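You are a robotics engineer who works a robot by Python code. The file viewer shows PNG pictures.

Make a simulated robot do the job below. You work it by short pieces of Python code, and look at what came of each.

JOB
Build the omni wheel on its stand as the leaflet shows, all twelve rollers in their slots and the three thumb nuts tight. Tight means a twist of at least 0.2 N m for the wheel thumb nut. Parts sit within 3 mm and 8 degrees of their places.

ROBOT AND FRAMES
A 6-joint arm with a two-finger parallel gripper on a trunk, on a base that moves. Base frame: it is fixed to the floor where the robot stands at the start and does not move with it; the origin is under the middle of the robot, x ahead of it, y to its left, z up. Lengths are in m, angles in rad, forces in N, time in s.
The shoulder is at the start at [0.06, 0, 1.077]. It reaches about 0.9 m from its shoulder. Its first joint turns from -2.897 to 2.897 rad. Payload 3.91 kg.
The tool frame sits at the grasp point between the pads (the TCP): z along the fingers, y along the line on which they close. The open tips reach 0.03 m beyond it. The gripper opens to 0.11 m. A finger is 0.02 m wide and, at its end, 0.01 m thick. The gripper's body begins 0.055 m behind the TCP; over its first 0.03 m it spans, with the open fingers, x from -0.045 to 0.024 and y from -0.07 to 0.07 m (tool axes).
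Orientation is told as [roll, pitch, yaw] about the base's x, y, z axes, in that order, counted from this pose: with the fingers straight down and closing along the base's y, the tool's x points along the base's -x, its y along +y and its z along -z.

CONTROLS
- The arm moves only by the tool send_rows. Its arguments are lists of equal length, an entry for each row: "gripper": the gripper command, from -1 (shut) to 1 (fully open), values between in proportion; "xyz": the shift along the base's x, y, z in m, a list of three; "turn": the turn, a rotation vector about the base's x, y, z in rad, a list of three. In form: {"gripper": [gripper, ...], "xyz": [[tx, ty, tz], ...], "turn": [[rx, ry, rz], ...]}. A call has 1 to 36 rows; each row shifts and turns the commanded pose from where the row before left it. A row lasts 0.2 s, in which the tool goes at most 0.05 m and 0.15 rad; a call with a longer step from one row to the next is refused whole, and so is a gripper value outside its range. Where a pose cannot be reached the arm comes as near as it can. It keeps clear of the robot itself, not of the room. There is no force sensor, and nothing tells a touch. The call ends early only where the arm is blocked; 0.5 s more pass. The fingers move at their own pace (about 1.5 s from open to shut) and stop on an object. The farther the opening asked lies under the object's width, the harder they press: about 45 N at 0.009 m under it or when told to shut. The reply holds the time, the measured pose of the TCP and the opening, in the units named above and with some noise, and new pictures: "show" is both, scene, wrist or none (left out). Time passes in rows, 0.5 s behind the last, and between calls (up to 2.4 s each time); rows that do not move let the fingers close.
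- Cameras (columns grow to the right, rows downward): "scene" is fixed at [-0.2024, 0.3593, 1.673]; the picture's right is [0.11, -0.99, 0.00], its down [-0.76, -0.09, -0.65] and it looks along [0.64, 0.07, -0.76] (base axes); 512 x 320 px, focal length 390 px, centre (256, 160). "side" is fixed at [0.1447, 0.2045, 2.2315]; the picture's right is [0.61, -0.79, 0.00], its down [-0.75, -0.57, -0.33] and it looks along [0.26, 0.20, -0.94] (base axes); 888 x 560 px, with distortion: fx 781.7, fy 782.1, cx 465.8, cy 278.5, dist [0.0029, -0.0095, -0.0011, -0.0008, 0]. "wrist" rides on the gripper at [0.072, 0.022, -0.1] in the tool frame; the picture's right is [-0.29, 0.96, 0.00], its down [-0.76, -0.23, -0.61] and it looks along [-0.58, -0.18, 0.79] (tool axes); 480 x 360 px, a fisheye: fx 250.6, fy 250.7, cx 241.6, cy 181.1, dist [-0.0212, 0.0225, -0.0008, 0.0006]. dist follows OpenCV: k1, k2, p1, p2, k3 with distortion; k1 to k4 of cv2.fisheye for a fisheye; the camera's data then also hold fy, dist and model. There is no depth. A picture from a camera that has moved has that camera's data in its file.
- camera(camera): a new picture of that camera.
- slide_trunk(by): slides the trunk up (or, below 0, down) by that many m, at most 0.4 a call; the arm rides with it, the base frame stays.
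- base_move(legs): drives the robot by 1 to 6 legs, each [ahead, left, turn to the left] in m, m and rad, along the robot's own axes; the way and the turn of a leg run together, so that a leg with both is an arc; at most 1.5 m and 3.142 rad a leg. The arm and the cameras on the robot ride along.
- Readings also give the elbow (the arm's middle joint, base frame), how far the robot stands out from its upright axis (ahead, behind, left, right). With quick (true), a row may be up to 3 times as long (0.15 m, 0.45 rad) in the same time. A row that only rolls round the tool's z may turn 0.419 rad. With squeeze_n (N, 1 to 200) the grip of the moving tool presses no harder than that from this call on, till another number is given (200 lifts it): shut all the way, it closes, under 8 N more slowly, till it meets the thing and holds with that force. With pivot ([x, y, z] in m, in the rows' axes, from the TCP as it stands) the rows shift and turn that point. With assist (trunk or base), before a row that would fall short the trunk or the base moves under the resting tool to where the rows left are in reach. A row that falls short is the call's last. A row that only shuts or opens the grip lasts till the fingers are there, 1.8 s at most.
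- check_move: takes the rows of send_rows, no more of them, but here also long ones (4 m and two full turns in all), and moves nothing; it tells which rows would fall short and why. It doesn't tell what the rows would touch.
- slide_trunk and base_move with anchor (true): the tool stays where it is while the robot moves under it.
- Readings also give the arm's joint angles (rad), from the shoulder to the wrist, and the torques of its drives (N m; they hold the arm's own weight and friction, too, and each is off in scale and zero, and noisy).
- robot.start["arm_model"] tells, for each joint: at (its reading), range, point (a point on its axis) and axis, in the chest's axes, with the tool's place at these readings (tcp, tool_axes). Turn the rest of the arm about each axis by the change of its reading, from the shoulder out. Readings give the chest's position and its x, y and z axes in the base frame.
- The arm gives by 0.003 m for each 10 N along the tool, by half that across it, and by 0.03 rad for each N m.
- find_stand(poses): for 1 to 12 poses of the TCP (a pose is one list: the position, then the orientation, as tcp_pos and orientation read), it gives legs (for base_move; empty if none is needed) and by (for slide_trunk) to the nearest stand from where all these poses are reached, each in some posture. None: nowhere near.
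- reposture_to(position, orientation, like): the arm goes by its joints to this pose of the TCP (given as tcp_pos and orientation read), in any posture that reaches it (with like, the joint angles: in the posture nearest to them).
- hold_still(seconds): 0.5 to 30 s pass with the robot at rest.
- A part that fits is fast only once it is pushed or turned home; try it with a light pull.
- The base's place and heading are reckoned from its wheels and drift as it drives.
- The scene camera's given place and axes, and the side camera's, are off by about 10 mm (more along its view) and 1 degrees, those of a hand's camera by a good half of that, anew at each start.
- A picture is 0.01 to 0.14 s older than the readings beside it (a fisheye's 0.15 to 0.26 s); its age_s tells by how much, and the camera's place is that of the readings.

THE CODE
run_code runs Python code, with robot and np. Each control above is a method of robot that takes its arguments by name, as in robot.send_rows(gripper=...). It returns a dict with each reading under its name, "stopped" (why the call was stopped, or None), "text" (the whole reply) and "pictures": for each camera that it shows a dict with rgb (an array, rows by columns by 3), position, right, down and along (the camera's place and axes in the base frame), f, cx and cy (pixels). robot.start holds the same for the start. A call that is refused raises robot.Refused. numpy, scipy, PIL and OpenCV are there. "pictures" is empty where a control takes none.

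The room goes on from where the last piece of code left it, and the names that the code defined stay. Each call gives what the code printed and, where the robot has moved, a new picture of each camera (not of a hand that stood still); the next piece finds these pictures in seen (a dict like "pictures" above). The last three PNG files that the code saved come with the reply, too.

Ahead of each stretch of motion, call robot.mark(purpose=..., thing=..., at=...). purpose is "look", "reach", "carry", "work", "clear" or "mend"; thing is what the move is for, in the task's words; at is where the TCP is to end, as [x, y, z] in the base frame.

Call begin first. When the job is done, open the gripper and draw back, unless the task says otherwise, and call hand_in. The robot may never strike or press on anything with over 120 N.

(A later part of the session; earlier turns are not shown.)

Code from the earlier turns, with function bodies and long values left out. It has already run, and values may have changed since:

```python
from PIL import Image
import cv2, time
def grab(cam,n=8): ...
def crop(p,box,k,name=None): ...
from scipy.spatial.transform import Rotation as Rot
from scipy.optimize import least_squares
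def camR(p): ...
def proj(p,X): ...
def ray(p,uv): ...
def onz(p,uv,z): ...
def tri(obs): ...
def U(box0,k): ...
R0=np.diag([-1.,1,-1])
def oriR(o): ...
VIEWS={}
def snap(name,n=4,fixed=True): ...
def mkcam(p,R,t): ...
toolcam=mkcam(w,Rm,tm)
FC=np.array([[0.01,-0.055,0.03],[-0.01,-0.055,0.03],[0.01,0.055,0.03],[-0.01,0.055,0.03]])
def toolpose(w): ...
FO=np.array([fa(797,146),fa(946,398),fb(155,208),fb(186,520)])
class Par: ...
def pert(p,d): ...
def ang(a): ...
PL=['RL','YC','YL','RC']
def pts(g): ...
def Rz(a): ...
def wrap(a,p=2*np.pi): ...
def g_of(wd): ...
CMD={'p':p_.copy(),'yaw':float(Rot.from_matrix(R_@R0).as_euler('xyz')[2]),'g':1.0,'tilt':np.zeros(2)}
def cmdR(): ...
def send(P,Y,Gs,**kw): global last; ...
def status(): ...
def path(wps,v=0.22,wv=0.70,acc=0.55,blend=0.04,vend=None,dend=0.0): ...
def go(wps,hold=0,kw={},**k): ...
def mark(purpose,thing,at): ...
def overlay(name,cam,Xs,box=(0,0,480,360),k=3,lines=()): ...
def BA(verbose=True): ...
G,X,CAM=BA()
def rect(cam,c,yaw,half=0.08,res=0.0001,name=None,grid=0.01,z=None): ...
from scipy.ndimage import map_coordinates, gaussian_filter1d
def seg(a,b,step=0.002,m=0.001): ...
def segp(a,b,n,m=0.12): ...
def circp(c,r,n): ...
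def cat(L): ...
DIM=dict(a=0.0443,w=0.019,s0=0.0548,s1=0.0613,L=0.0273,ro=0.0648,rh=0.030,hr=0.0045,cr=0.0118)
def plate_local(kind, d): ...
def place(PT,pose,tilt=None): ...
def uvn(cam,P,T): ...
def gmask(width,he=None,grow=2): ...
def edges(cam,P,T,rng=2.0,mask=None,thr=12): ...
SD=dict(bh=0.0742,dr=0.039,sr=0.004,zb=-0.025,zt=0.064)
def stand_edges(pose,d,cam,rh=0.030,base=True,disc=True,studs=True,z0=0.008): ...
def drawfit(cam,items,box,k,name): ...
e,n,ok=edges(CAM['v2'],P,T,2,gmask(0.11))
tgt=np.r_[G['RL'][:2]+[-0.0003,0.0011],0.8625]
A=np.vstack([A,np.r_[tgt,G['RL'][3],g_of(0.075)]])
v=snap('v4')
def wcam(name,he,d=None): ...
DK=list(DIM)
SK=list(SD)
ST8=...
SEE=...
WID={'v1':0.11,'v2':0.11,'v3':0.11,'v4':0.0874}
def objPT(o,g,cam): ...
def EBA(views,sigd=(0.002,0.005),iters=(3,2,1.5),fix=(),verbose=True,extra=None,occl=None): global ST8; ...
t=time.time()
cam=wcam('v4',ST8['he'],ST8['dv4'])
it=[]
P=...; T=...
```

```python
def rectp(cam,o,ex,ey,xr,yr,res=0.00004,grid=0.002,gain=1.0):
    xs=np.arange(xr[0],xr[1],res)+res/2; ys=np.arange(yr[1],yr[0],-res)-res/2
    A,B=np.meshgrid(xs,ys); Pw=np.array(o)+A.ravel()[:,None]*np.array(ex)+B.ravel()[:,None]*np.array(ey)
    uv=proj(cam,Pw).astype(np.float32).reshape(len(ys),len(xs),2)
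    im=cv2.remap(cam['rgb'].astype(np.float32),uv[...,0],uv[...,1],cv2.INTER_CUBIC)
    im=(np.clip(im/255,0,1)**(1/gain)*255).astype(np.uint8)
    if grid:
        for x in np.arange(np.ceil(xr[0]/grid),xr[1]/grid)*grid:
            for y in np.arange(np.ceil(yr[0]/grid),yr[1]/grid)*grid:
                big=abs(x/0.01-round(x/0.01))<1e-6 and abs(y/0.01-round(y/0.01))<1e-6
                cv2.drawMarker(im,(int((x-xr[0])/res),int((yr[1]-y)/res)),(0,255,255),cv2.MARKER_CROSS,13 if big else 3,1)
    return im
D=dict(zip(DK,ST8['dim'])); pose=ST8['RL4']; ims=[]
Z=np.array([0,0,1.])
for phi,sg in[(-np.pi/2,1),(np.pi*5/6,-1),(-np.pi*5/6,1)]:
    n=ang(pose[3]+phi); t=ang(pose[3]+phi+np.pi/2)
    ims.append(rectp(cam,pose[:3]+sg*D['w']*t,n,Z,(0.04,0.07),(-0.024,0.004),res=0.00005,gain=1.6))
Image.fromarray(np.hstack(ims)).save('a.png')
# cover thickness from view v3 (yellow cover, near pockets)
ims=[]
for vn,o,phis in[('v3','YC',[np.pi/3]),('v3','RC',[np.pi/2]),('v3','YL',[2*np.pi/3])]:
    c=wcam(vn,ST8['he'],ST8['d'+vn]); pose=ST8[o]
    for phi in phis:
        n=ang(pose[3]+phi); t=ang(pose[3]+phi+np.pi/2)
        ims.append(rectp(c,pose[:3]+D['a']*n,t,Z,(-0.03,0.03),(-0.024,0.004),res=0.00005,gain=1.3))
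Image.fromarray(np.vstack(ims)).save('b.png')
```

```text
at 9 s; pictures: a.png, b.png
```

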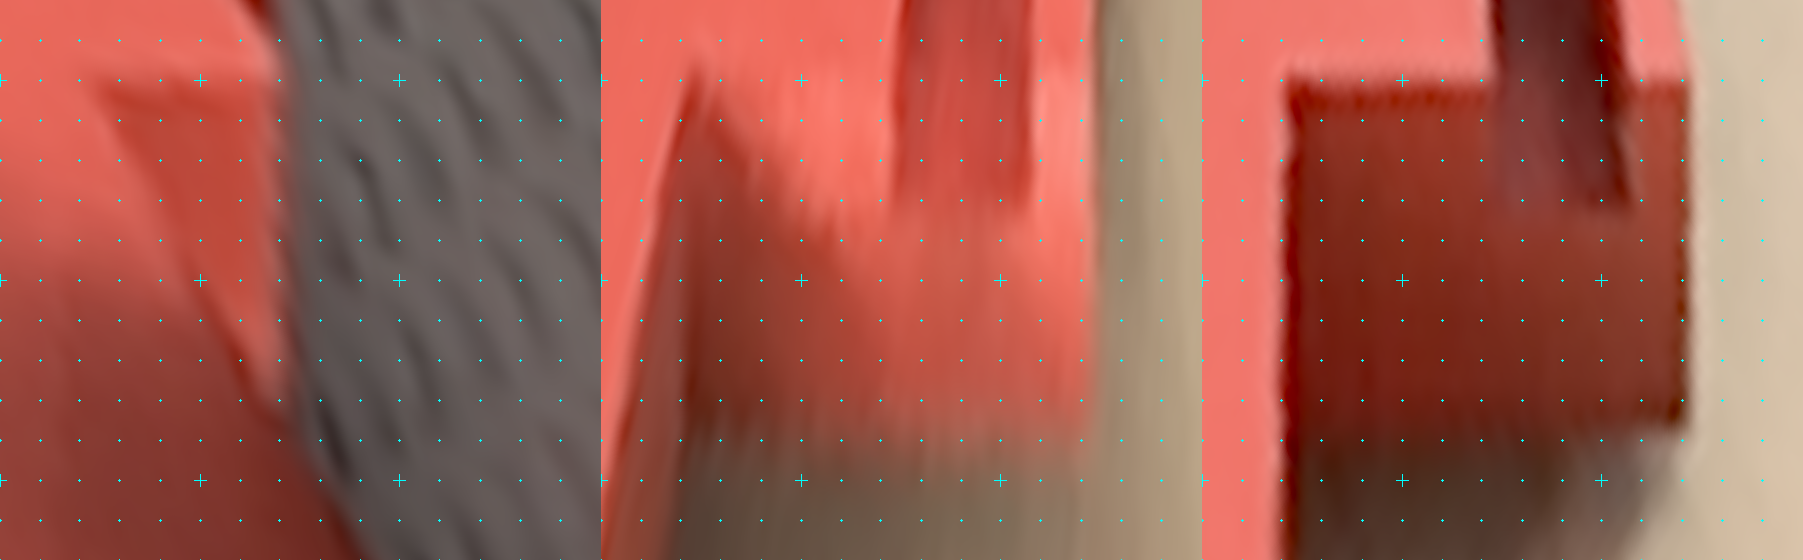

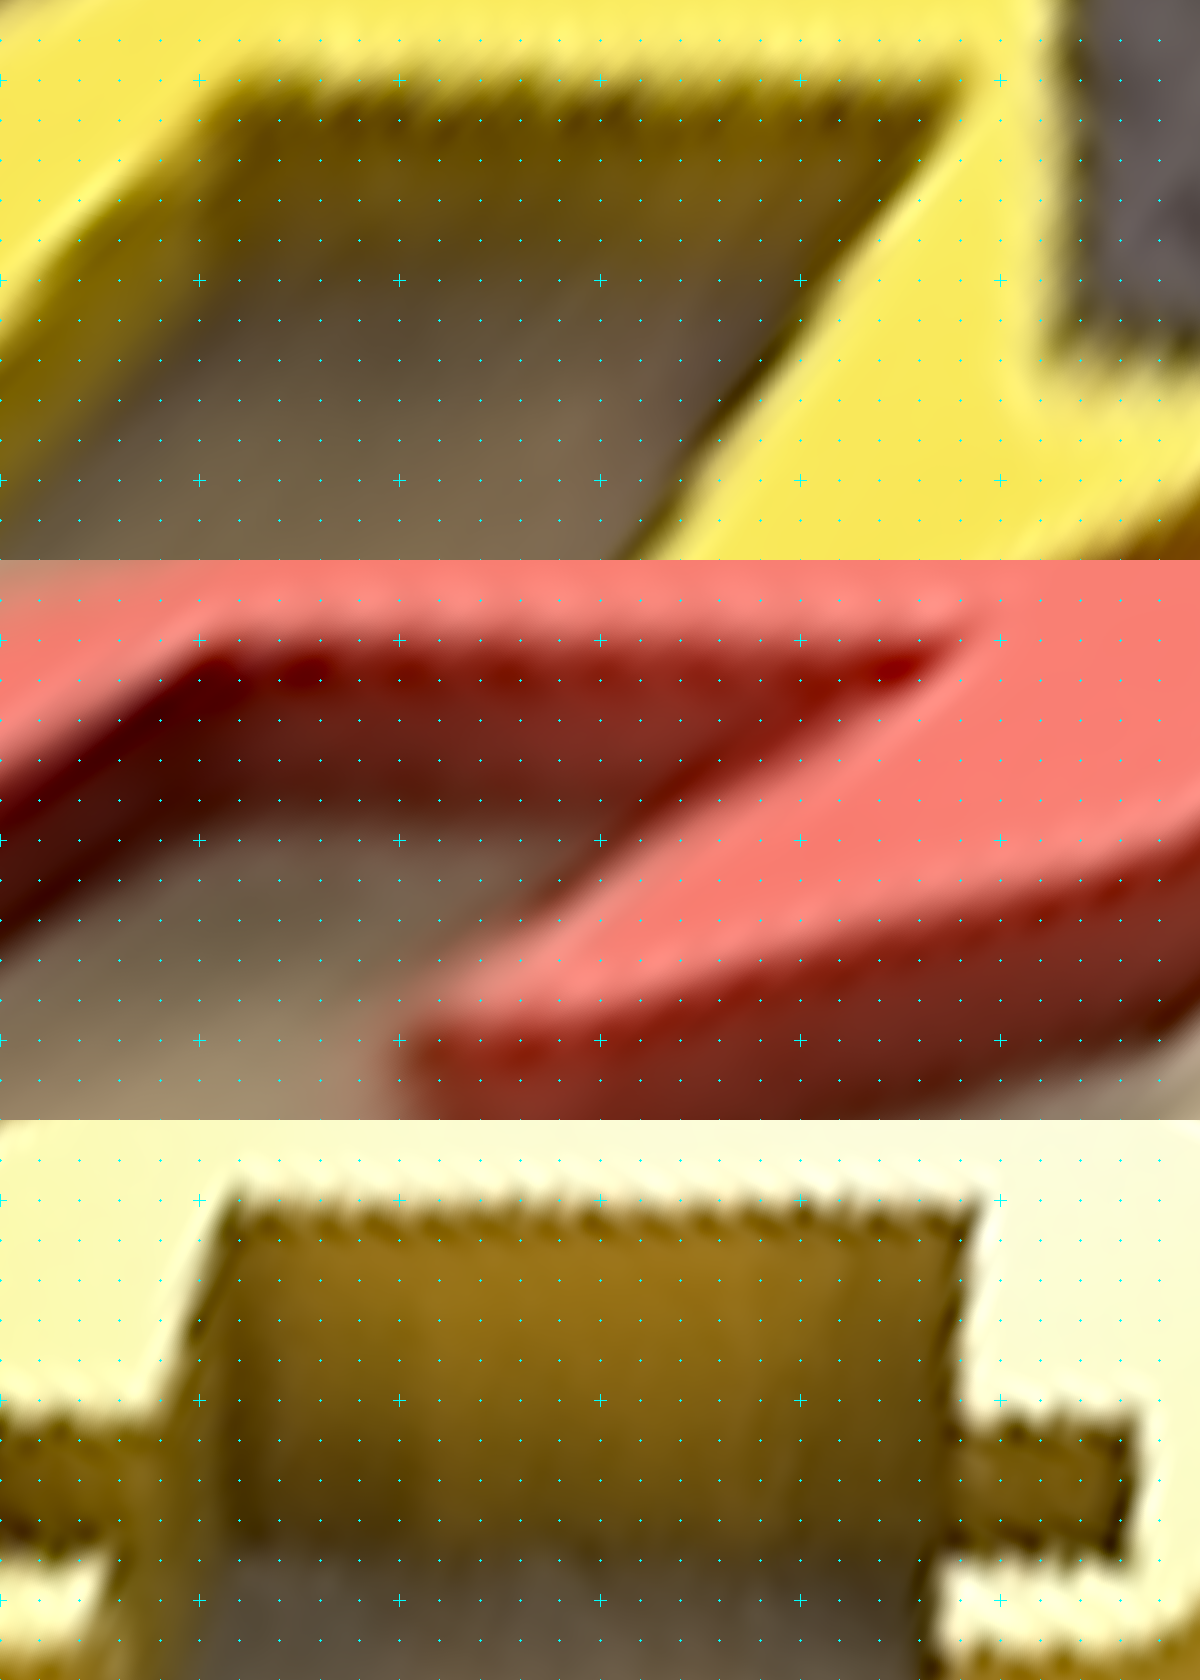

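```python
def camat(p,yaw,he=None):
    tc=pert(toolcam,ST8['he'] if he is None else he); Rt=Rz(yaw)@R0
    return mkcam(tc,camR(tc)@Rt.T,np.array(p)+Rt@tc['position'])
S=ST8['ST']; img=VIEWS['v4']['w']['rgb'].clip(0,255).astype(np.uint8); ims=[]
for (dx,dy,z) in[(0.025,0.14,0.975),(0.06,0.11,0.975),(0.0,0.0,0.97),(0,0,0.91)]:
    p=np.r_[S[:2],0]+dx*ang(S[3])+dy*ang(S[3]+np.pi/2)+[0,0,z]
    c=camat(p,0.983); P,T=stand_edges(S,dict(zip(SK,ST8['sd'])),c); im=cv2.resize(img,None,fx=2,fy=2)
    for u in proj(c,P): cv2.circle(im,(int(u[0]*2),int(u[1]*2)),2,(0,255,255),-1)
    ims.append(im[:520])
Image.fromarray(np.vstack([np.hstack(ims[:2]),np.hstack(ims[2:])])).save('a.png')
```

```text
at 9 s; pictures: a.png
```

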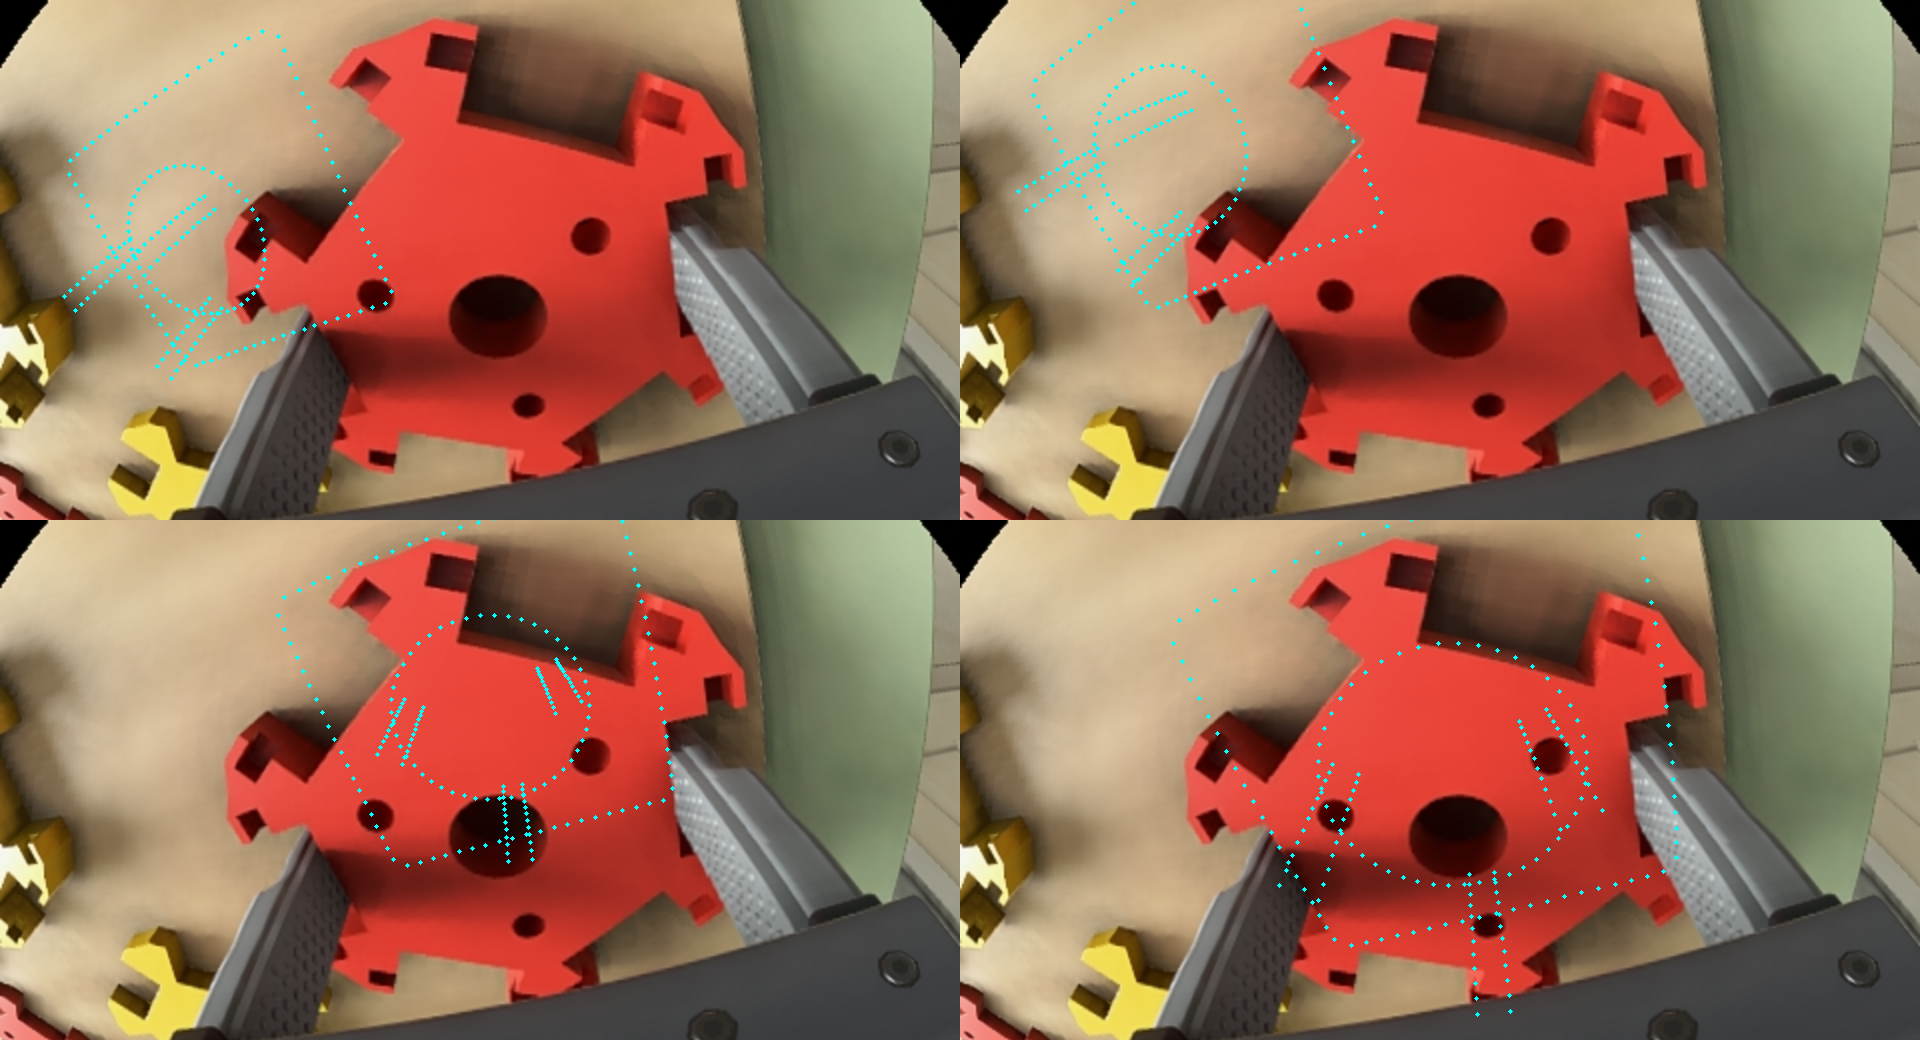

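```python
mark('carry','red slotted wheel plate',np.r_[S[:2],0.899])
p=np.r_[S[:2],0]+0.032*ang(S[3])+0.13*ang(S[3]+np.pi/2)+[0,0,0.975]
gg=CMD['g']
go([(CMD['p']+[0,0,0.06],CMD['yaw'],gg),(p,0.984,gg)],hold=1,v=0.2)
v=snap('v5')
crop(v['w'],(0,0,480,270),4,'a.png');
```

```text
t 11.8 cmd [0.3804 0.5304 0.975 ] 0.984 | cam-cmd mm [-1.26 -3.53  0.64] rot mrad [-4.8 -2.8 -3.1] | read-cmd [-1.3 -4.8 -0.5] grip 0.0873
   q [-0.267, 0.572, 0.0, 1.613, -0.003, 0.958, 0.304] tau [-0.25, -13.27, 0.41, -7.05, -0.24, -0.02, 0.14] chest z 1.077
at 12 s; pictures: scene, wrist, side, a.png
```

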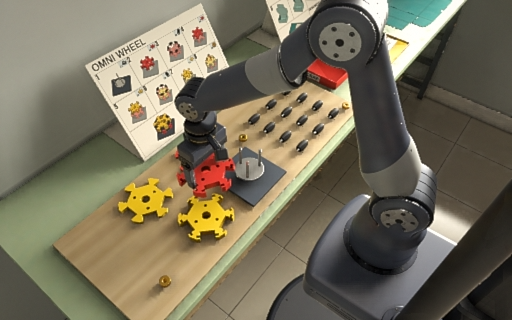

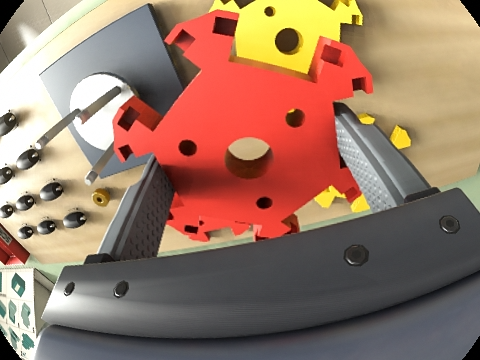

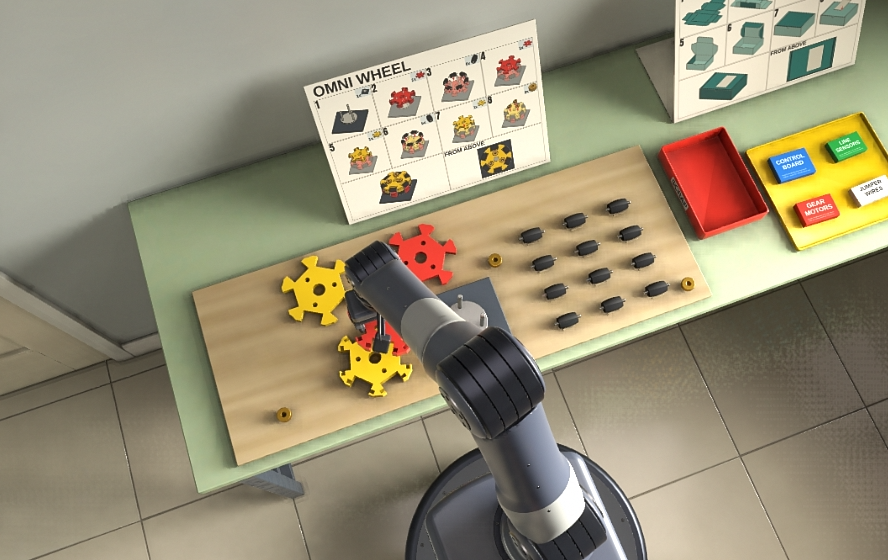

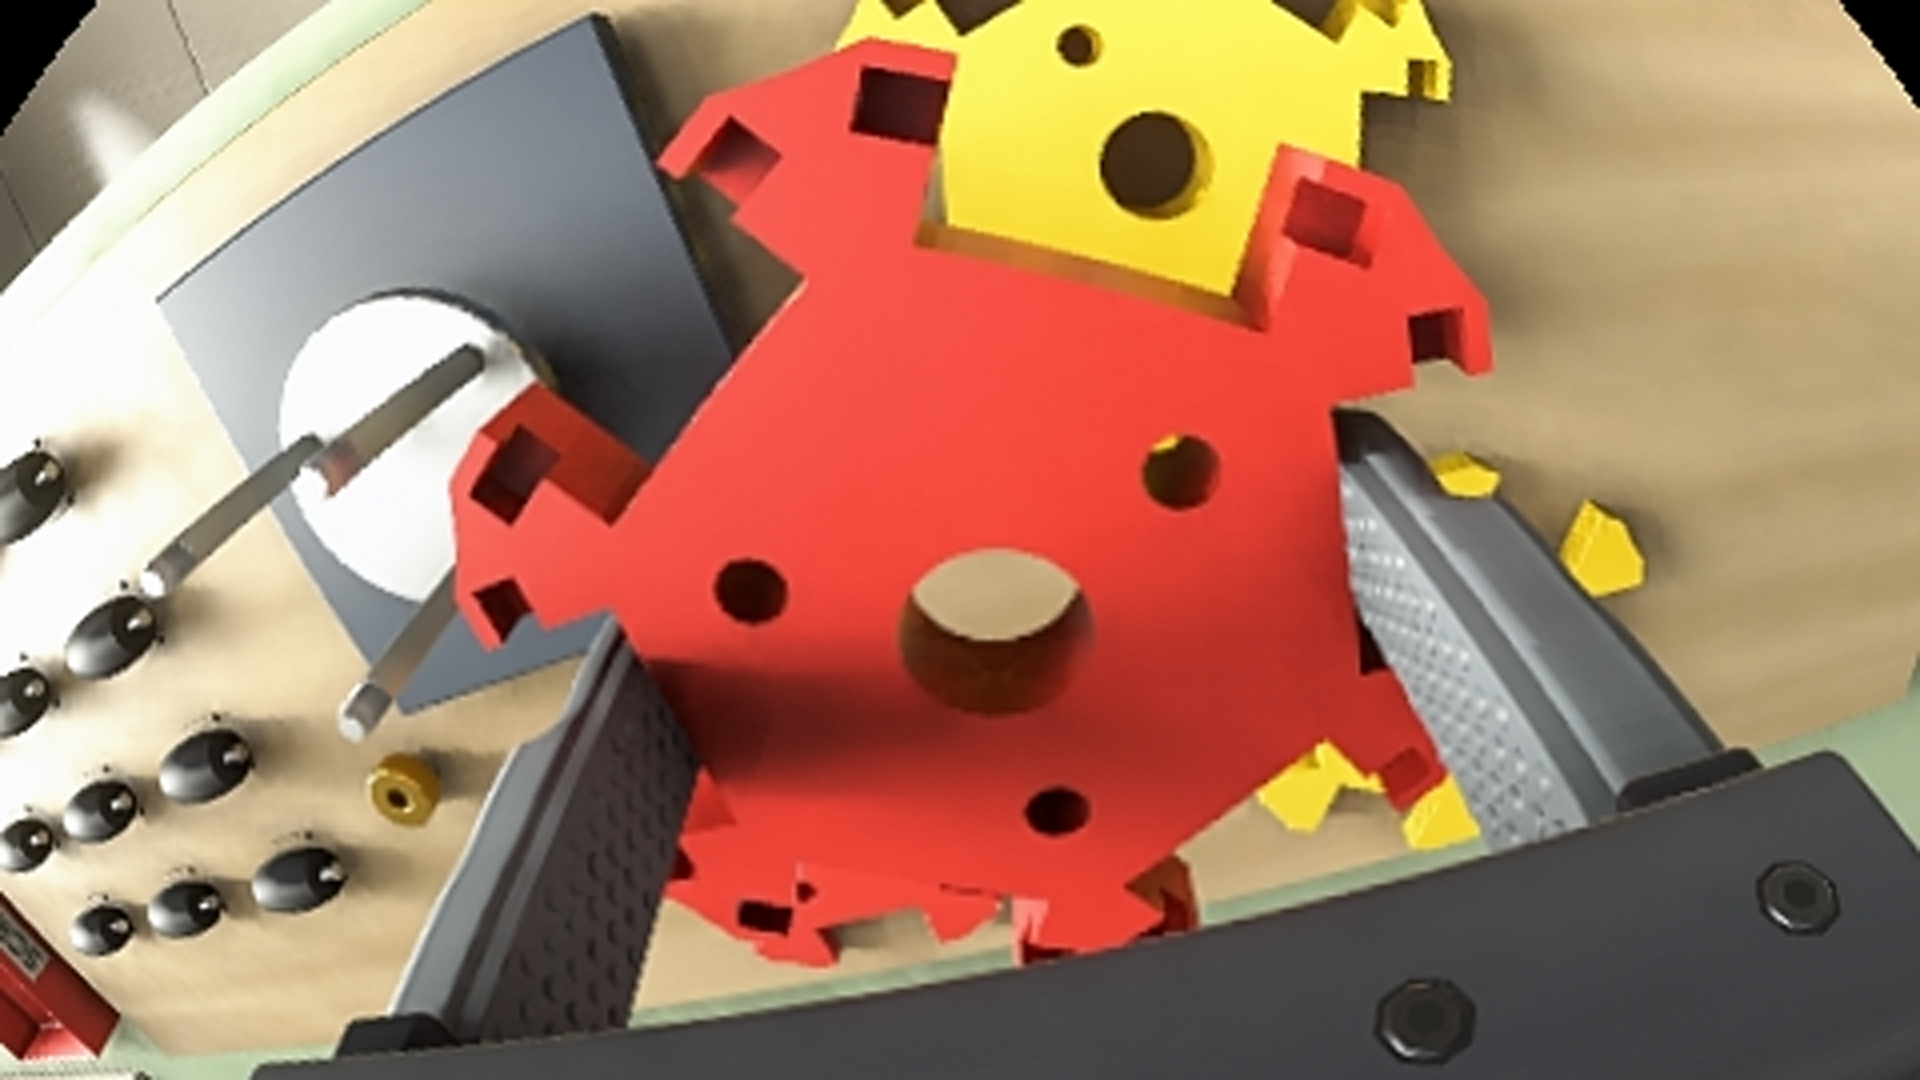

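```python
def plate_poly(kind,d):
    off=np.pi/6 if kind[0]=='R' else 0.0; out=[]
    for k in range(6):
        P=np.array([[d['ro'],-d['L'],0],[d['ro'],-d['w'],0],[d['a'],-d['w'],0],[d['a'],d['w'],0],[d['ro'],d['w'],0],[d['ro'],d['L'],0]])
        out.append(P@Rz(off+k*np.pi/3).T)
    P=np.vstack(out); Q=np.roll(P,-1,0); return np.vstack([p+(q-p)*np.linspace(0,1,5)[:-1,None] for p,q in zip(P,Q)])
TH={'L':0.0175,'C':0.0095}
def plate_mask(cam,kind,R,t,grow=3):
    m=np.zeros(cam['rgb'].shape[:2],np.uint8); P=plate_poly(kind,dict(zip(DK,ST8['dim'])))
    for z in np.linspace(0,-TH[kind[1]],5): cv2.fillPoly(m,[np.round(proj(cam,(P+[0,0,z])@R.T+t)).astype(np.int32)],1)
    return cv2.dilate(m,np.ones((2*grow+1,2*grow+1),np.uint8))
def flatcam(w,he=None):
    # camera in a hand frame whose axes are like the base's at yaw 0, origin at the TCP
    c=camat([0,0,0],0.0,he); c['rgb']=w['rgb']; return c
def fit_held(w,kind,x0,width,iters=(6,3,2,1.5),he=None,draw=None):
    c=flatcam(w,he); x=np.array(x0,float); PT=plate_local(kind,dict(zip(DK,ST8['dim']))); mk=gmask(width,ST8['he'],1)
    for rng in iters:
        P,T=place(PT,x[:4],x[4:]); e,n,ok=edges(c,P,T,rng,mk)
        def res(x): return np.r_[(((proj(c,place(PT,x[:4],x[4:])[0])-e)*n).sum(1)[ok]+ST8['bias'][0])/0.3,x[4:]/0.05]
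        sol=least_squares(res,x,loss='cauchy',x_scale=0.001); x=sol.x
    if draw: drawfit(c,[(proj(c,place(PT,x[:4],x[4:])[0]),ok)],(0,0,480,270),4,draw)
    print('held',(x*1e3).round(2),'n',ok.sum(),'mad',(1.48*np.median(np.abs(sol.fun))*0.3).round(2))
    return x
def heldRt(x): return Rot.from_rotvec(np.r_[x[4:],0]).as_matrix()@Rz(x[3]),x[:3]
H4=fit_held(VIEWS['v4']['w'],'RL',[0,0,-0.0157,0,0,0],0.0874); H5=fit_held(VIEWS['v5']['w'],'RL',H4,0.0874)
HM={'v5':plate_mask(flatcam(VIEWS['v5']['w']),'RL',*heldRt(H5))}
def studmask(cam,S,grow=2):
    m=np.zeros(cam['rgb'].shape[:2],np.uint8)
    for k in range(3):
        b=S[:3]+0.03*ang(S[3]+k*2*np.pi/3); P=np.vstack([circp(b+[0,0,z],0.004,12)[0] for z in np.linspace(0,0.064,5)])
        cv2.fillConvexPoly(m,cv2.convexHull(np.round(proj(cam,P)).astype(np.int32)),1)
    return cv2.dilate(m,np.ones((2*grow+1,2*grow+1),np.uint8))
def occl(n,o,cam): return HM.get(n,np.zeros((360,480),np.uint8))
SEE['v5']=['YL','YC','ST']; WID['v5']=0.0874; ST8['dv5']=np.zeros(6)
ex=lambda g:np.r_[(g['RL4'][2]-g['RL'][2])/0.0002,(g['YL'][2]-g['RL'][2])/0.0003,(g['YC'][2]-g['RC'][2])/0.0003,(g['dim'][DK.index('rh')]-0.030)/0.0001]
EBA(['v1','v2','v3','v4','v5'],sigd=(0.001,0.002),iters=(4,3,2,1.5),extra=ex,occl=occl)
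def showfit(n,name,box=(0,0,480,270),k=4):
    cam=wcam(n,ST8['he'],ST8['d'+n]); it=[]
    for o in SEE[n]:
        P,T=objPT(o,ST8,cam); it.append((proj(cam,P),edges(cam,P,T,1.5,gmask(WID[n])|occl(n,o,cam))[2]))
    drawfit(cam,it,box,k,name)
showfit('v5','a.png',(0,0,200,200),8)
```

```text
held [  2.29  -0.03 -15.84   1.49   5.02  -1.26] n 187 mad 0.18
held [  2.31  -0.02 -15.84   1.55   3.93   0.  ] n 181 mad 0.23
v1 RL 144 mad 0.16; v1 YC 111 mad 0.14; v1 YL 153 mad 0.19; v1 RC 206 mad 0.21; v1 ST 171 mad 0.41; v2 RL 194 mad 0.13; v2 YC 202 mad 0.15; v2 YL 188 mad 0.14; v2 RC 120 mad 0.21; v2 ST 192 mad 0.18; v3 RL 232 mad 0.14; v3 YC 113 mad 0.14; v3 YL 155 mad 0.13; v3 RC 203 mad 0.16; v4 RL4 184 mad 0.17; v4 YC 37 mad 0.08; v4 YL 25 mad 0.07; v4 RC 149 mad 0.16; v5 YL 61 mad 0.10; v5 YC 25 mad 0.26; v5 ST 151 mad 0.19; 
he [-2.07  0.77 18.23  9.18  7.37 -5.9 ] [0.23 0.63 0.82 1.07 1.47 1.28]
dim [44.15 19.01 54.64 61.5  27.46 64.58 30.04  4.42 11.86] [0.11 0.05 0.14 0.15 0.08 0.16 0.07 0.03 0.04]
sd [ 74.31  39.47   3.85 -23.25  64.  ] [0.19 0.11 0.03 0.19 2.  ]
fin [ 9.4  29.94] [0.09 0.99]
bias [49.26] [18.04]
dv1 [  2.5   -7.72   2.2   -2.36   1.27 -15.84] [0.86 0.84 0.7  1.36 1.17 1.05]
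dv2 [-0.55  1.3  -0.31  0.21 -1.   -0.4 ] [0.55 0.54 0.52 1.08 1.05 1.01]
dv3 [ 0.24 -0.56 -0.05 -1.03 -0.56 -1.14] [0.56 0.57 0.5  1.09 1.01 1.02]
dv4 [ 0.13 -0.24  0.58  0.08  1.18  0.41] [0.59 0.58 0.56 1.2  1.05 1.14]
dv5 [ 0.17 -0.41 -0.77  1.75 -0.69  1.09] [0.62 0.6  0.51 1.12 1.29 1.05]
RC [528.26 579.32 839.46 489.8 ] [0.91 0.7  1.24 2.09]
RL [197.79 711.01 847.39 982.22] [0.56 0.63 1.22 1.94]
RL4 [197.84 711.16 847.4  981.55] [0.58 0.63 1.23 1.99]
ST [470.61 431.44 866.02 983.43] [0.88 0.74 1.22 2.05]
YC [ 364.03  693.33  839.34 1507.18] [0.63 0.61 1.23 2.  ]
YL [323.53 526.92 847.5  217.55] [0.61 0.56 1.22 1.98]
at 12 s; pictures: a.png
```

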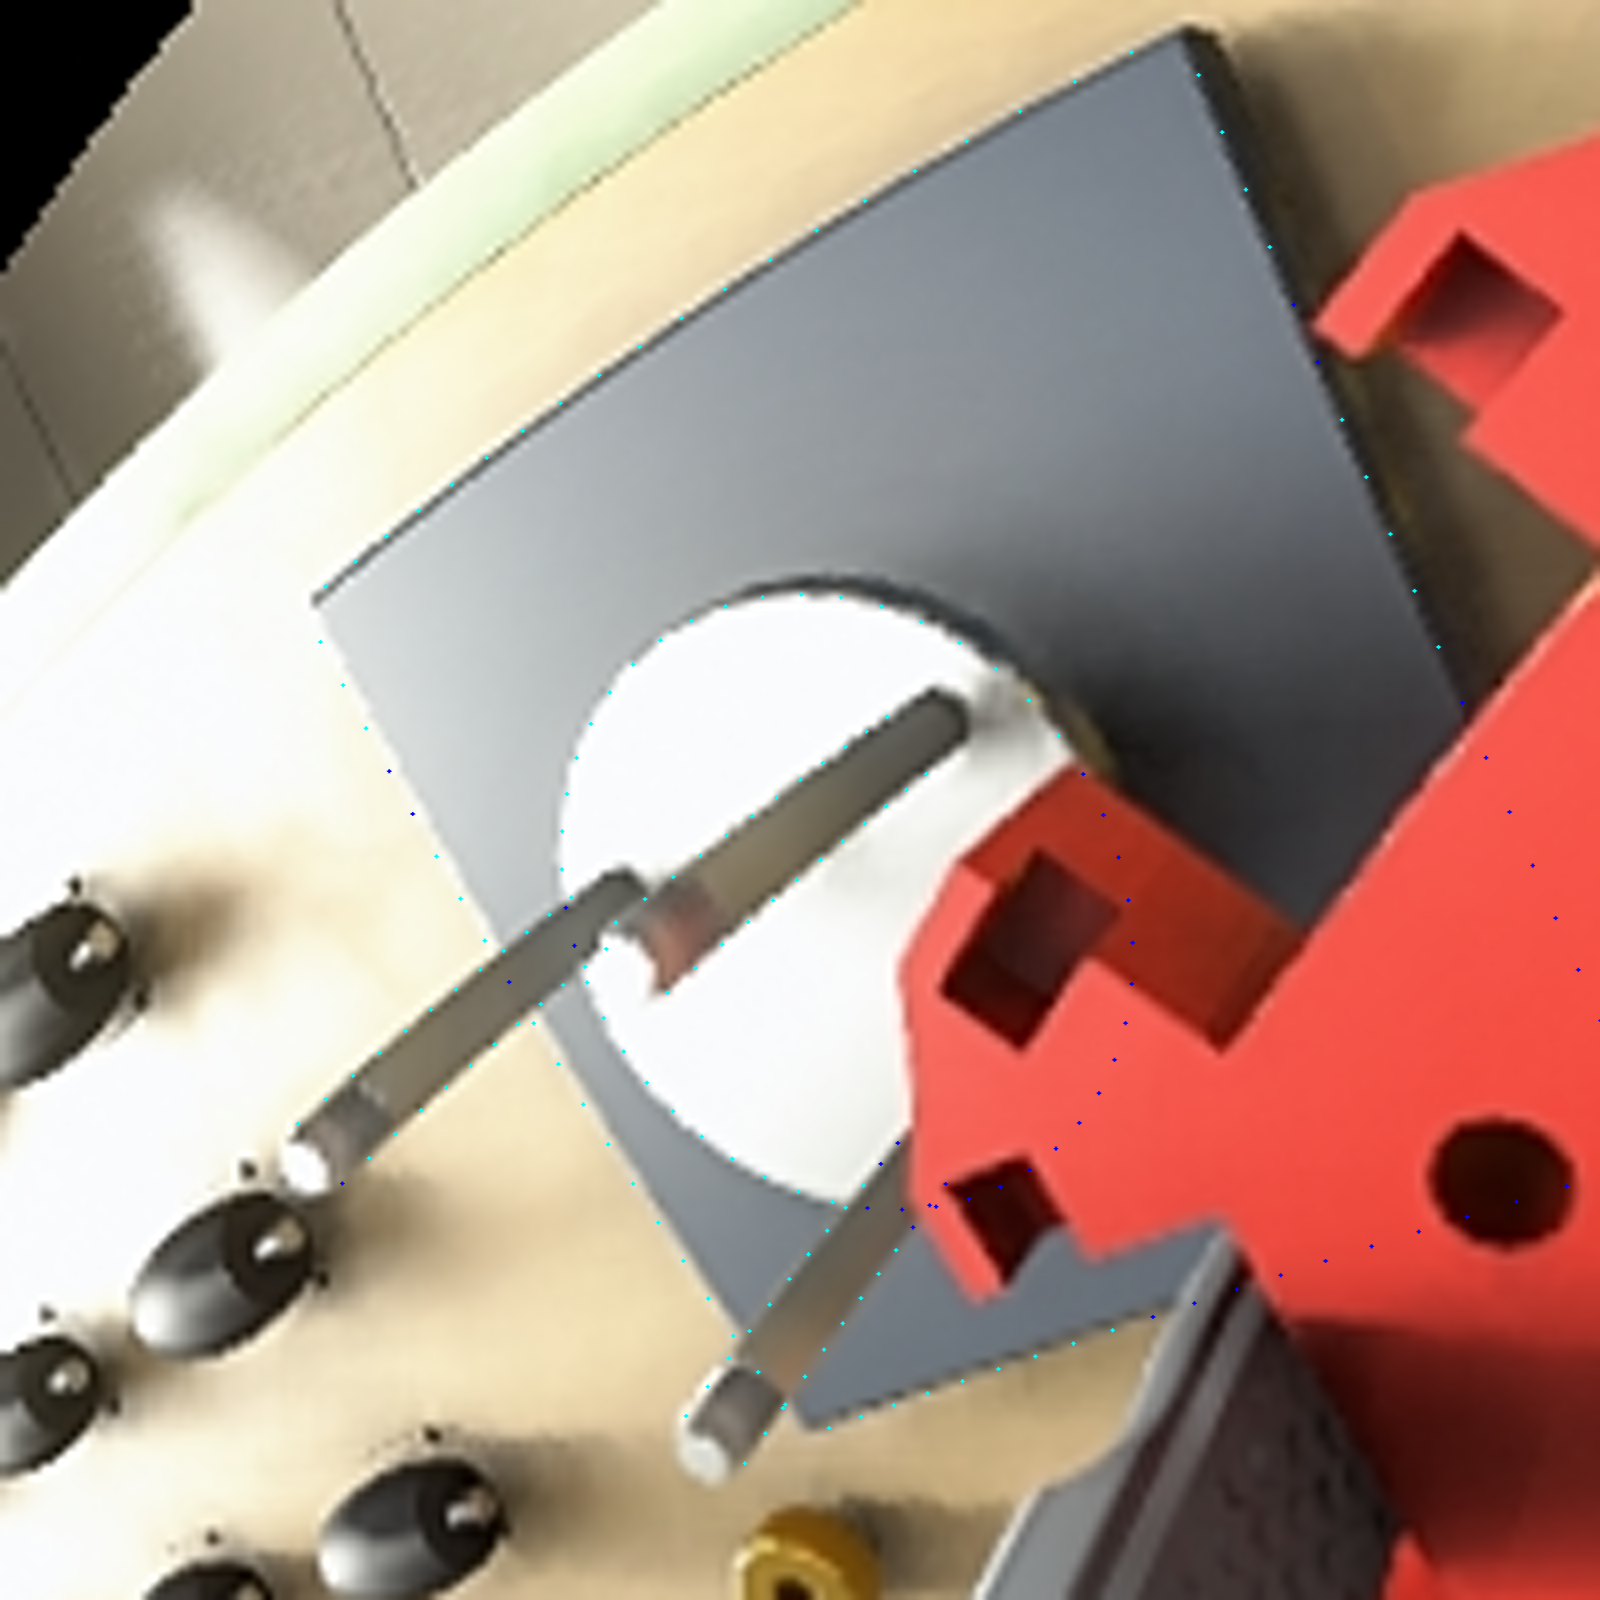

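```python
S=ST8['ST']; H5=fit_held(VIEWS['v5']['w'],'RL',H5,0.0874)
yaw=S[3]-H5[3]+0.001
p=np.r_[S[:2],0]-Rz(yaw)@np.r_[H5[:2],0]+[0.0008,0.003,0.968]
go([(p+[0,0,0.006]+0.02*ang(yaw+np.pi/2),yaw,gg),(p,yaw,gg)],hold=2,v=0.15,vend=0.04,dend=0.01)
v=snap('v6')
H6=fit_held(v['w'],'RL',H5,0.0874); HM['v6']=plate_mask(flatcam(v['w']),'RL',*heldRt(H6))
SEE['v6']=['YL','YC','RC','ST']; WID['v6']=0.0874; ST8['dv6']=np.zeros(6)
showfit('v6','a.png')
```

```text
held [  2.3   -0.01 -15.86   1.32   3.67  -1.78] n 180 mad 0.22
t 14.3 cmd [0.4701 0.4325 0.968 ] 0.9831 | cam-cmd mm [ 1.02 -2.68  2.87] rot mrad [-4.4 -3.  -0.5] | read-cmd [-0.5 -3.2  3.2] grip 0.0873
   q [0.04, 0.476, 0.0, 1.787, -0.005, 0.878, 0.0] tau [-0.44, -12.0, 0.17, -5.89, -0.16, -0.02, 0.08] chest z 1.077
held [  2.3   -0.04 -15.86   1.33   5.25  -1.83] n 183 mad 0.22
at 14 s; pictures: scene, wrist, side, a.png
```

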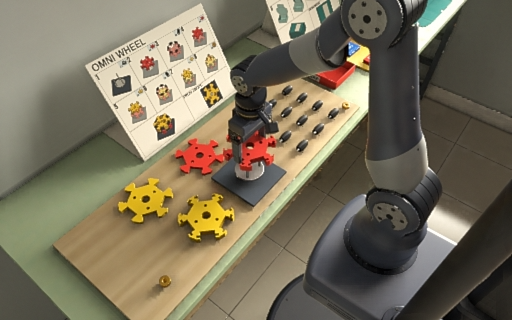

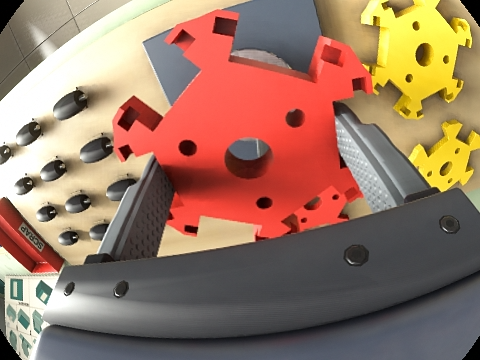

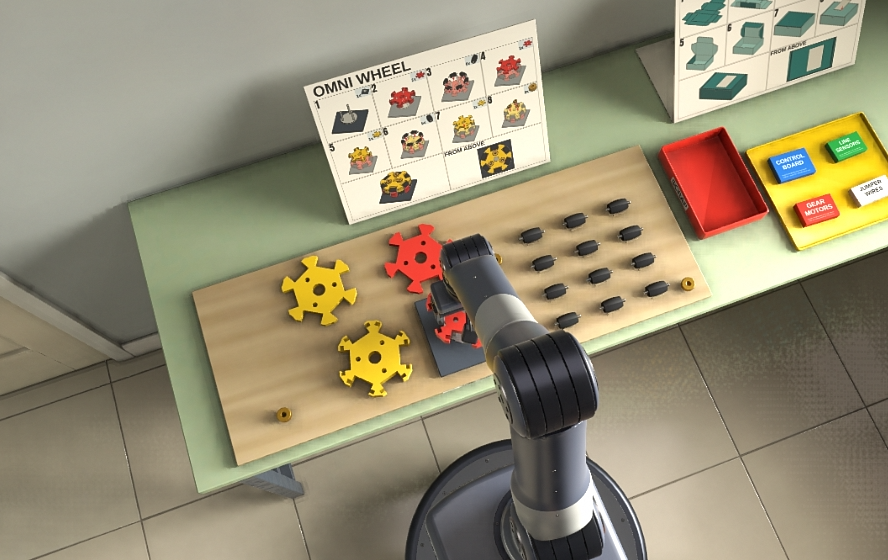

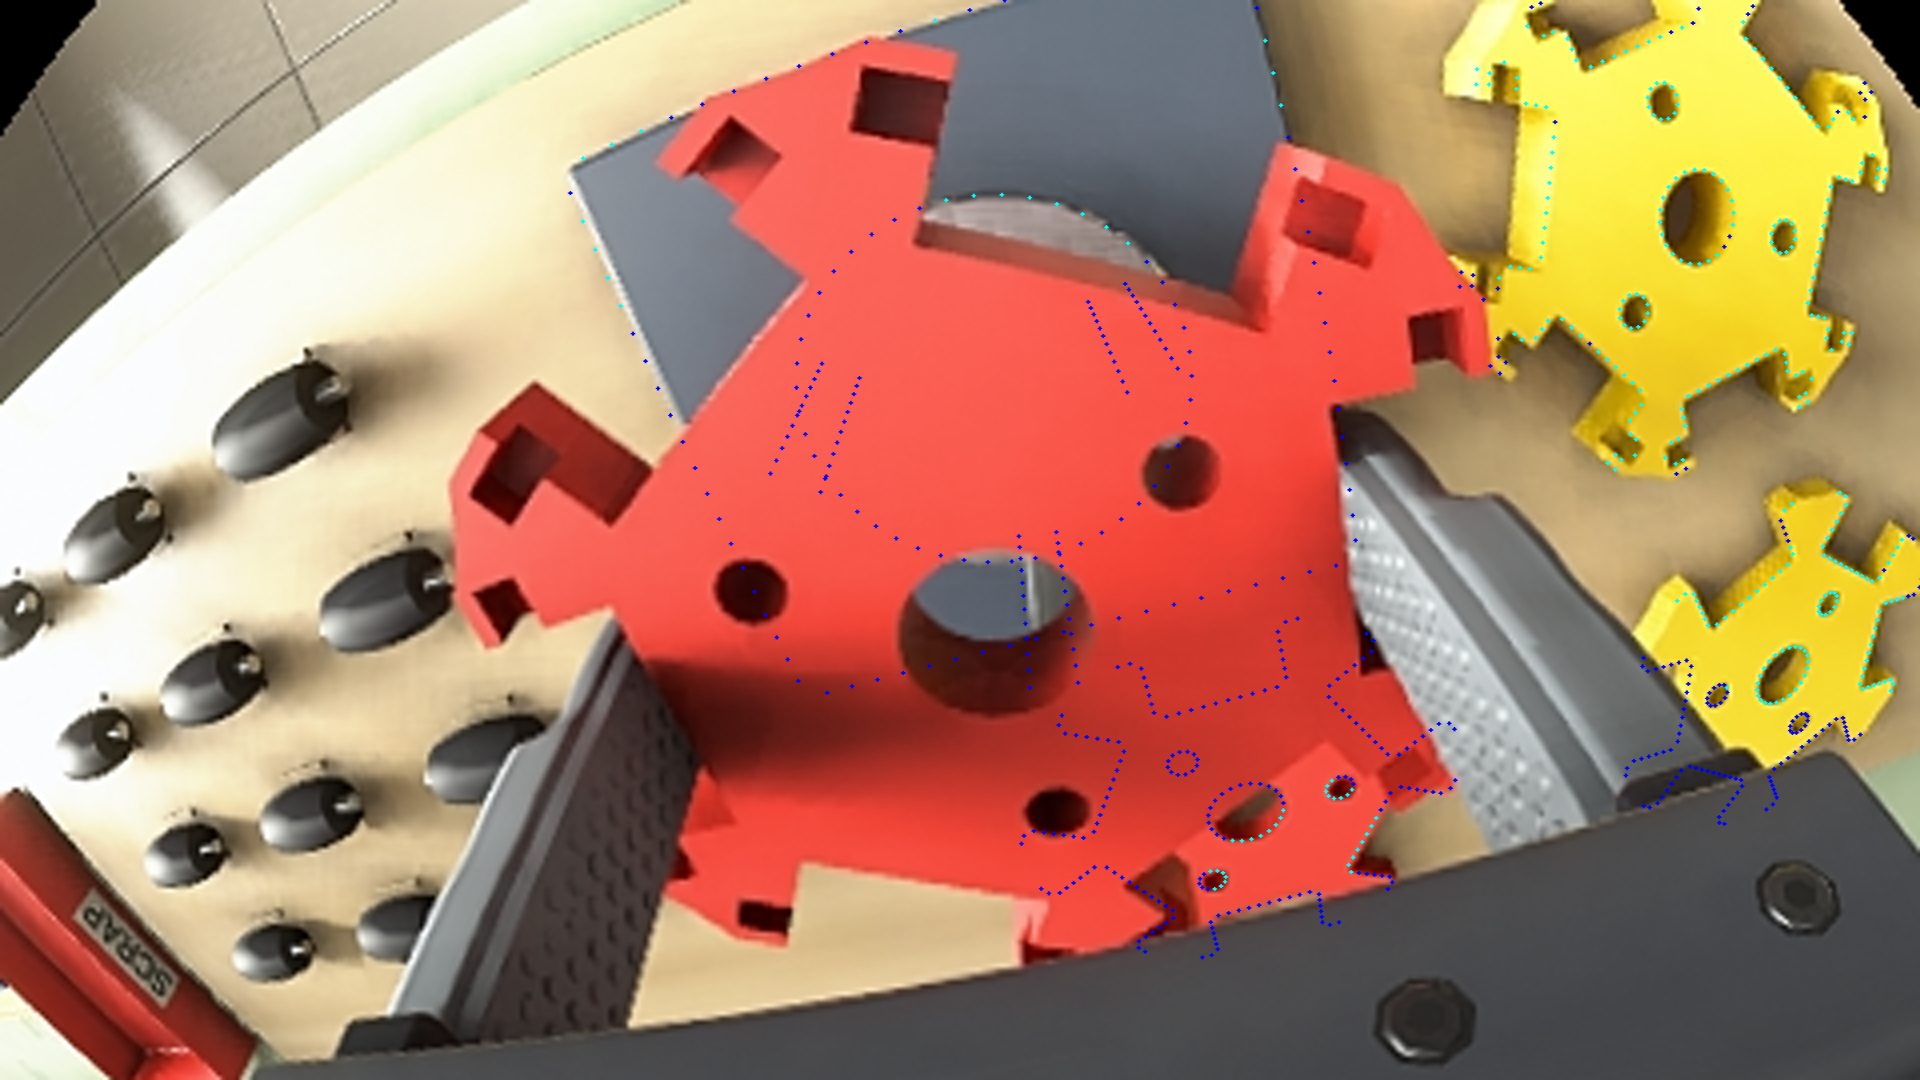

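```python
def plate_mask(cam,kind,R,t,grow=2):
    m=np.zeros(cam['rgb'].shape[:2],np.uint8); d=dict(zip(DK,ST8['dim'])); P=plate_poly(kind,d); C=circp([0,0,0],d['cr'],24)[0]
    for z in np.linspace(0,-TH[kind[1]],5):
        m1=np.zeros_like(m); cv2.fillPoly(m1,[np.round(proj(cam,(P+[0,0,z])@R.T+t)).astype(np.int32)],1)
        cv2.fillPoly(m1,[np.round(proj(cam,(C+[0,0,z])@R.T+t)).astype(np.int32)],0); m|=m1
    return cv2.dilate(m,np.ones((2*grow+1,2*grow+1),np.uint8))
def stand_edges(pose,d,cam,rh=0.030,base=True,disc=True,studs=True,z0=0.008):
    E=[]; c=np.array(pose[:3]); R=Rz(pose[3])
    if base:
        b=d['bh']; C=[[b,-b],[b,b],[-b,b],[-b,-b]]
        for i in range(4):
            p,t=segp(np.r_[C[i],d['zb']],np.r_[C[(i+1)%4],d['zb']],36,0.03); E.append((p@R.T+c,t@R.T))
    if disc: E.append(circp(c,d['dr'],96))
    if studs:
        for k in range(3):
            b=c+rh*ang(pose[3]+k*2*np.pi/3); v=b-cam['position']; v[2]=0; D=np.linalg.norm(v); v/=D; nn=np.array([-v[1],v[0],0]); sn=min(d['sr']/D,0.9)
            for sg in(1,-1):
                o=b+d['sr']*(sg*nn*np.sqrt(1-sn*sn)-v*sn); p,t=segp(o+[0,0,z0],o+[0,0,d['zt']-0.004],20,0.0); E.append((p,-sg*t))
    return cat(E)
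HM['v6']=plate_mask(flatcam(v['w']),'RL',*heldRt(H6))
EBA(['v1','v2','v3','v4','v5','v6'],sigd=(0.001,0.002),iters=(3,2,1.5),extra=ex,occl=occl)
def handpose(cam):
    # hand frame (yaw-0 like axes) in the map from a localised camera
    c0=camat([0,0,0],0.0); R=camR(cam).T@camR(c0); return R,cam['position']-R@c0['position']
def relplate(n,H,kind):
    Rh,th=handpose(wcam(n,ST8['he'],ST8['d'+n])); Rp,tp=heldRt(H); R=Rh@Rp; S=ST8['ST']
    bot=th+Rh@(tp+Rp@[0,0,-TH[kind[1]]]); e=Rot.from_matrix(R).as_euler('xyz')
    dy=wrap(e[2]-S[3],2*np.pi/3)
    print('bottom-centre minus stand mm',((bot-S[:3])*1e3).round(2),'dyaw mrad',round(dy*1e3,1),'tilt mrad',(R[:2,2]*1e3).round(1),'hand-cmd',((th-VIEWS[n]['cmd'][0])*1e3).round(2))
    return bot-S[:3],dy
H6=fit_held(v['w'],'RL',H6,0.0874); e6,dy6=relplate('v6',H6,'RL')
showfit('v6','a.png',(120,0,360,200),8)
```

```text
v1 RL 145 mad 0.16; v1 YC 111 mad 0.14; v1 YL 153 mad 0.19; v1 RC 205 mad 0.22; v1 ST 308 mad 0.43; v2 RL 195 mad 0.13; v2 YC 201 mad 0.15; v2 YL 188 mad 0.15; v2 RC 120 mad 0.22; v2 ST 347 mad 0.21; v3 RL 232 mad 0.14; v3 YC 112 mad 0.14; v3 YL 155 mad 0.13; v3 RC 203 mad 0.17; v4 RL4 184 mad 0.18; v4 YC 37 mad 0.09; v4 YL 25 mad 0.09; v4 RC 149 mad 0.17; v5 YL 61 mad 0.14; v5 YC 25 mad 0.24; v5 ST 269 mad 0.18; v6 YL 195 mad 0.14; v6 YC 105 mad 0.13; v6 RC 38 mad 0.15; v6 ST 54 mad 1.04; 
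he [-2.09  0.77 18.22  9.21  7.22 -5.73] [0.21 0.62 0.82 0.96 1.33 1.21]
dim [44.09 18.98 54.56 61.43 27.43 64.48 30.01  4.42 11.85] [0.09 0.05 0.12 0.13 0.07 0.14 0.06 0.03 0.04]
sd [ 74.18  39.4    3.85 -23.28  64.  ] [0.16 0.09 0.02 0.14 2.  ]
fin [ 9.4  29.94] [0.09 0.99]
bias [54.51] [17.39]
dv1 [  2.24  -6.79   2.42  -3.6    1.05 -15.64] [0.68 0.68 0.6  1.22 1.05 0.92]
dv2 [-0.73  1.57 -0.49  0.4  -1.44 -0.07] [0.47 0.47 0.46 0.98 0.96 0.9 ]
dv3 [ 0.27 -0.48 -0.08 -1.16 -0.73 -0.72] [0.55 0.56 0.46 1.01 0.92 0.92]
dv4 [ 0.2  -0.2   0.65 -0.03  1.05  0.88] [0.58 0.57 0.51 1.14 0.97 1.06]
dv5 [-0.02 -0.13 -1.    2.69 -1.    1.27] [0.51 0.49 0.45 1.02 1.16 0.94]
dv6 [ 0.27 -0.69  0.31 -0.43  1.01 -1.09] [0.62 0.62 0.48 1.04 1.05 0.94]
RC [527.93 579.73 839.74 490.5 ] [0.73 0.6  1.19 1.92]
RL [197.78 711.02 847.59 982.89] [0.54 0.62 1.18 1.75]
RL4 [197.83 711.16 847.61 982.3 ] [0.56 0.62 1.19 1.83]
ST [470.4  431.96 866.14 983.46] [0.69 0.59 1.18 1.77]
YC [ 363.8   693.47  839.58 1507.99] [0.54 0.57 1.19 1.8 ]
YL [323.42 527.3  847.79 218.33] [0.51 0.48 1.18 1.75]
held [  2.21  -0.02 -15.72   1.54   5.24  -1.8 ] n 182 mad 0.21
bottom-centre minus stand mm [ 2.23 -1.15 71.75] dyaw mrad -0.4 tilt mrad [1.4 0.4] hand-cmd [ 1.25 -3.46  3.11]
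at 14 s; pictures: a.png
```

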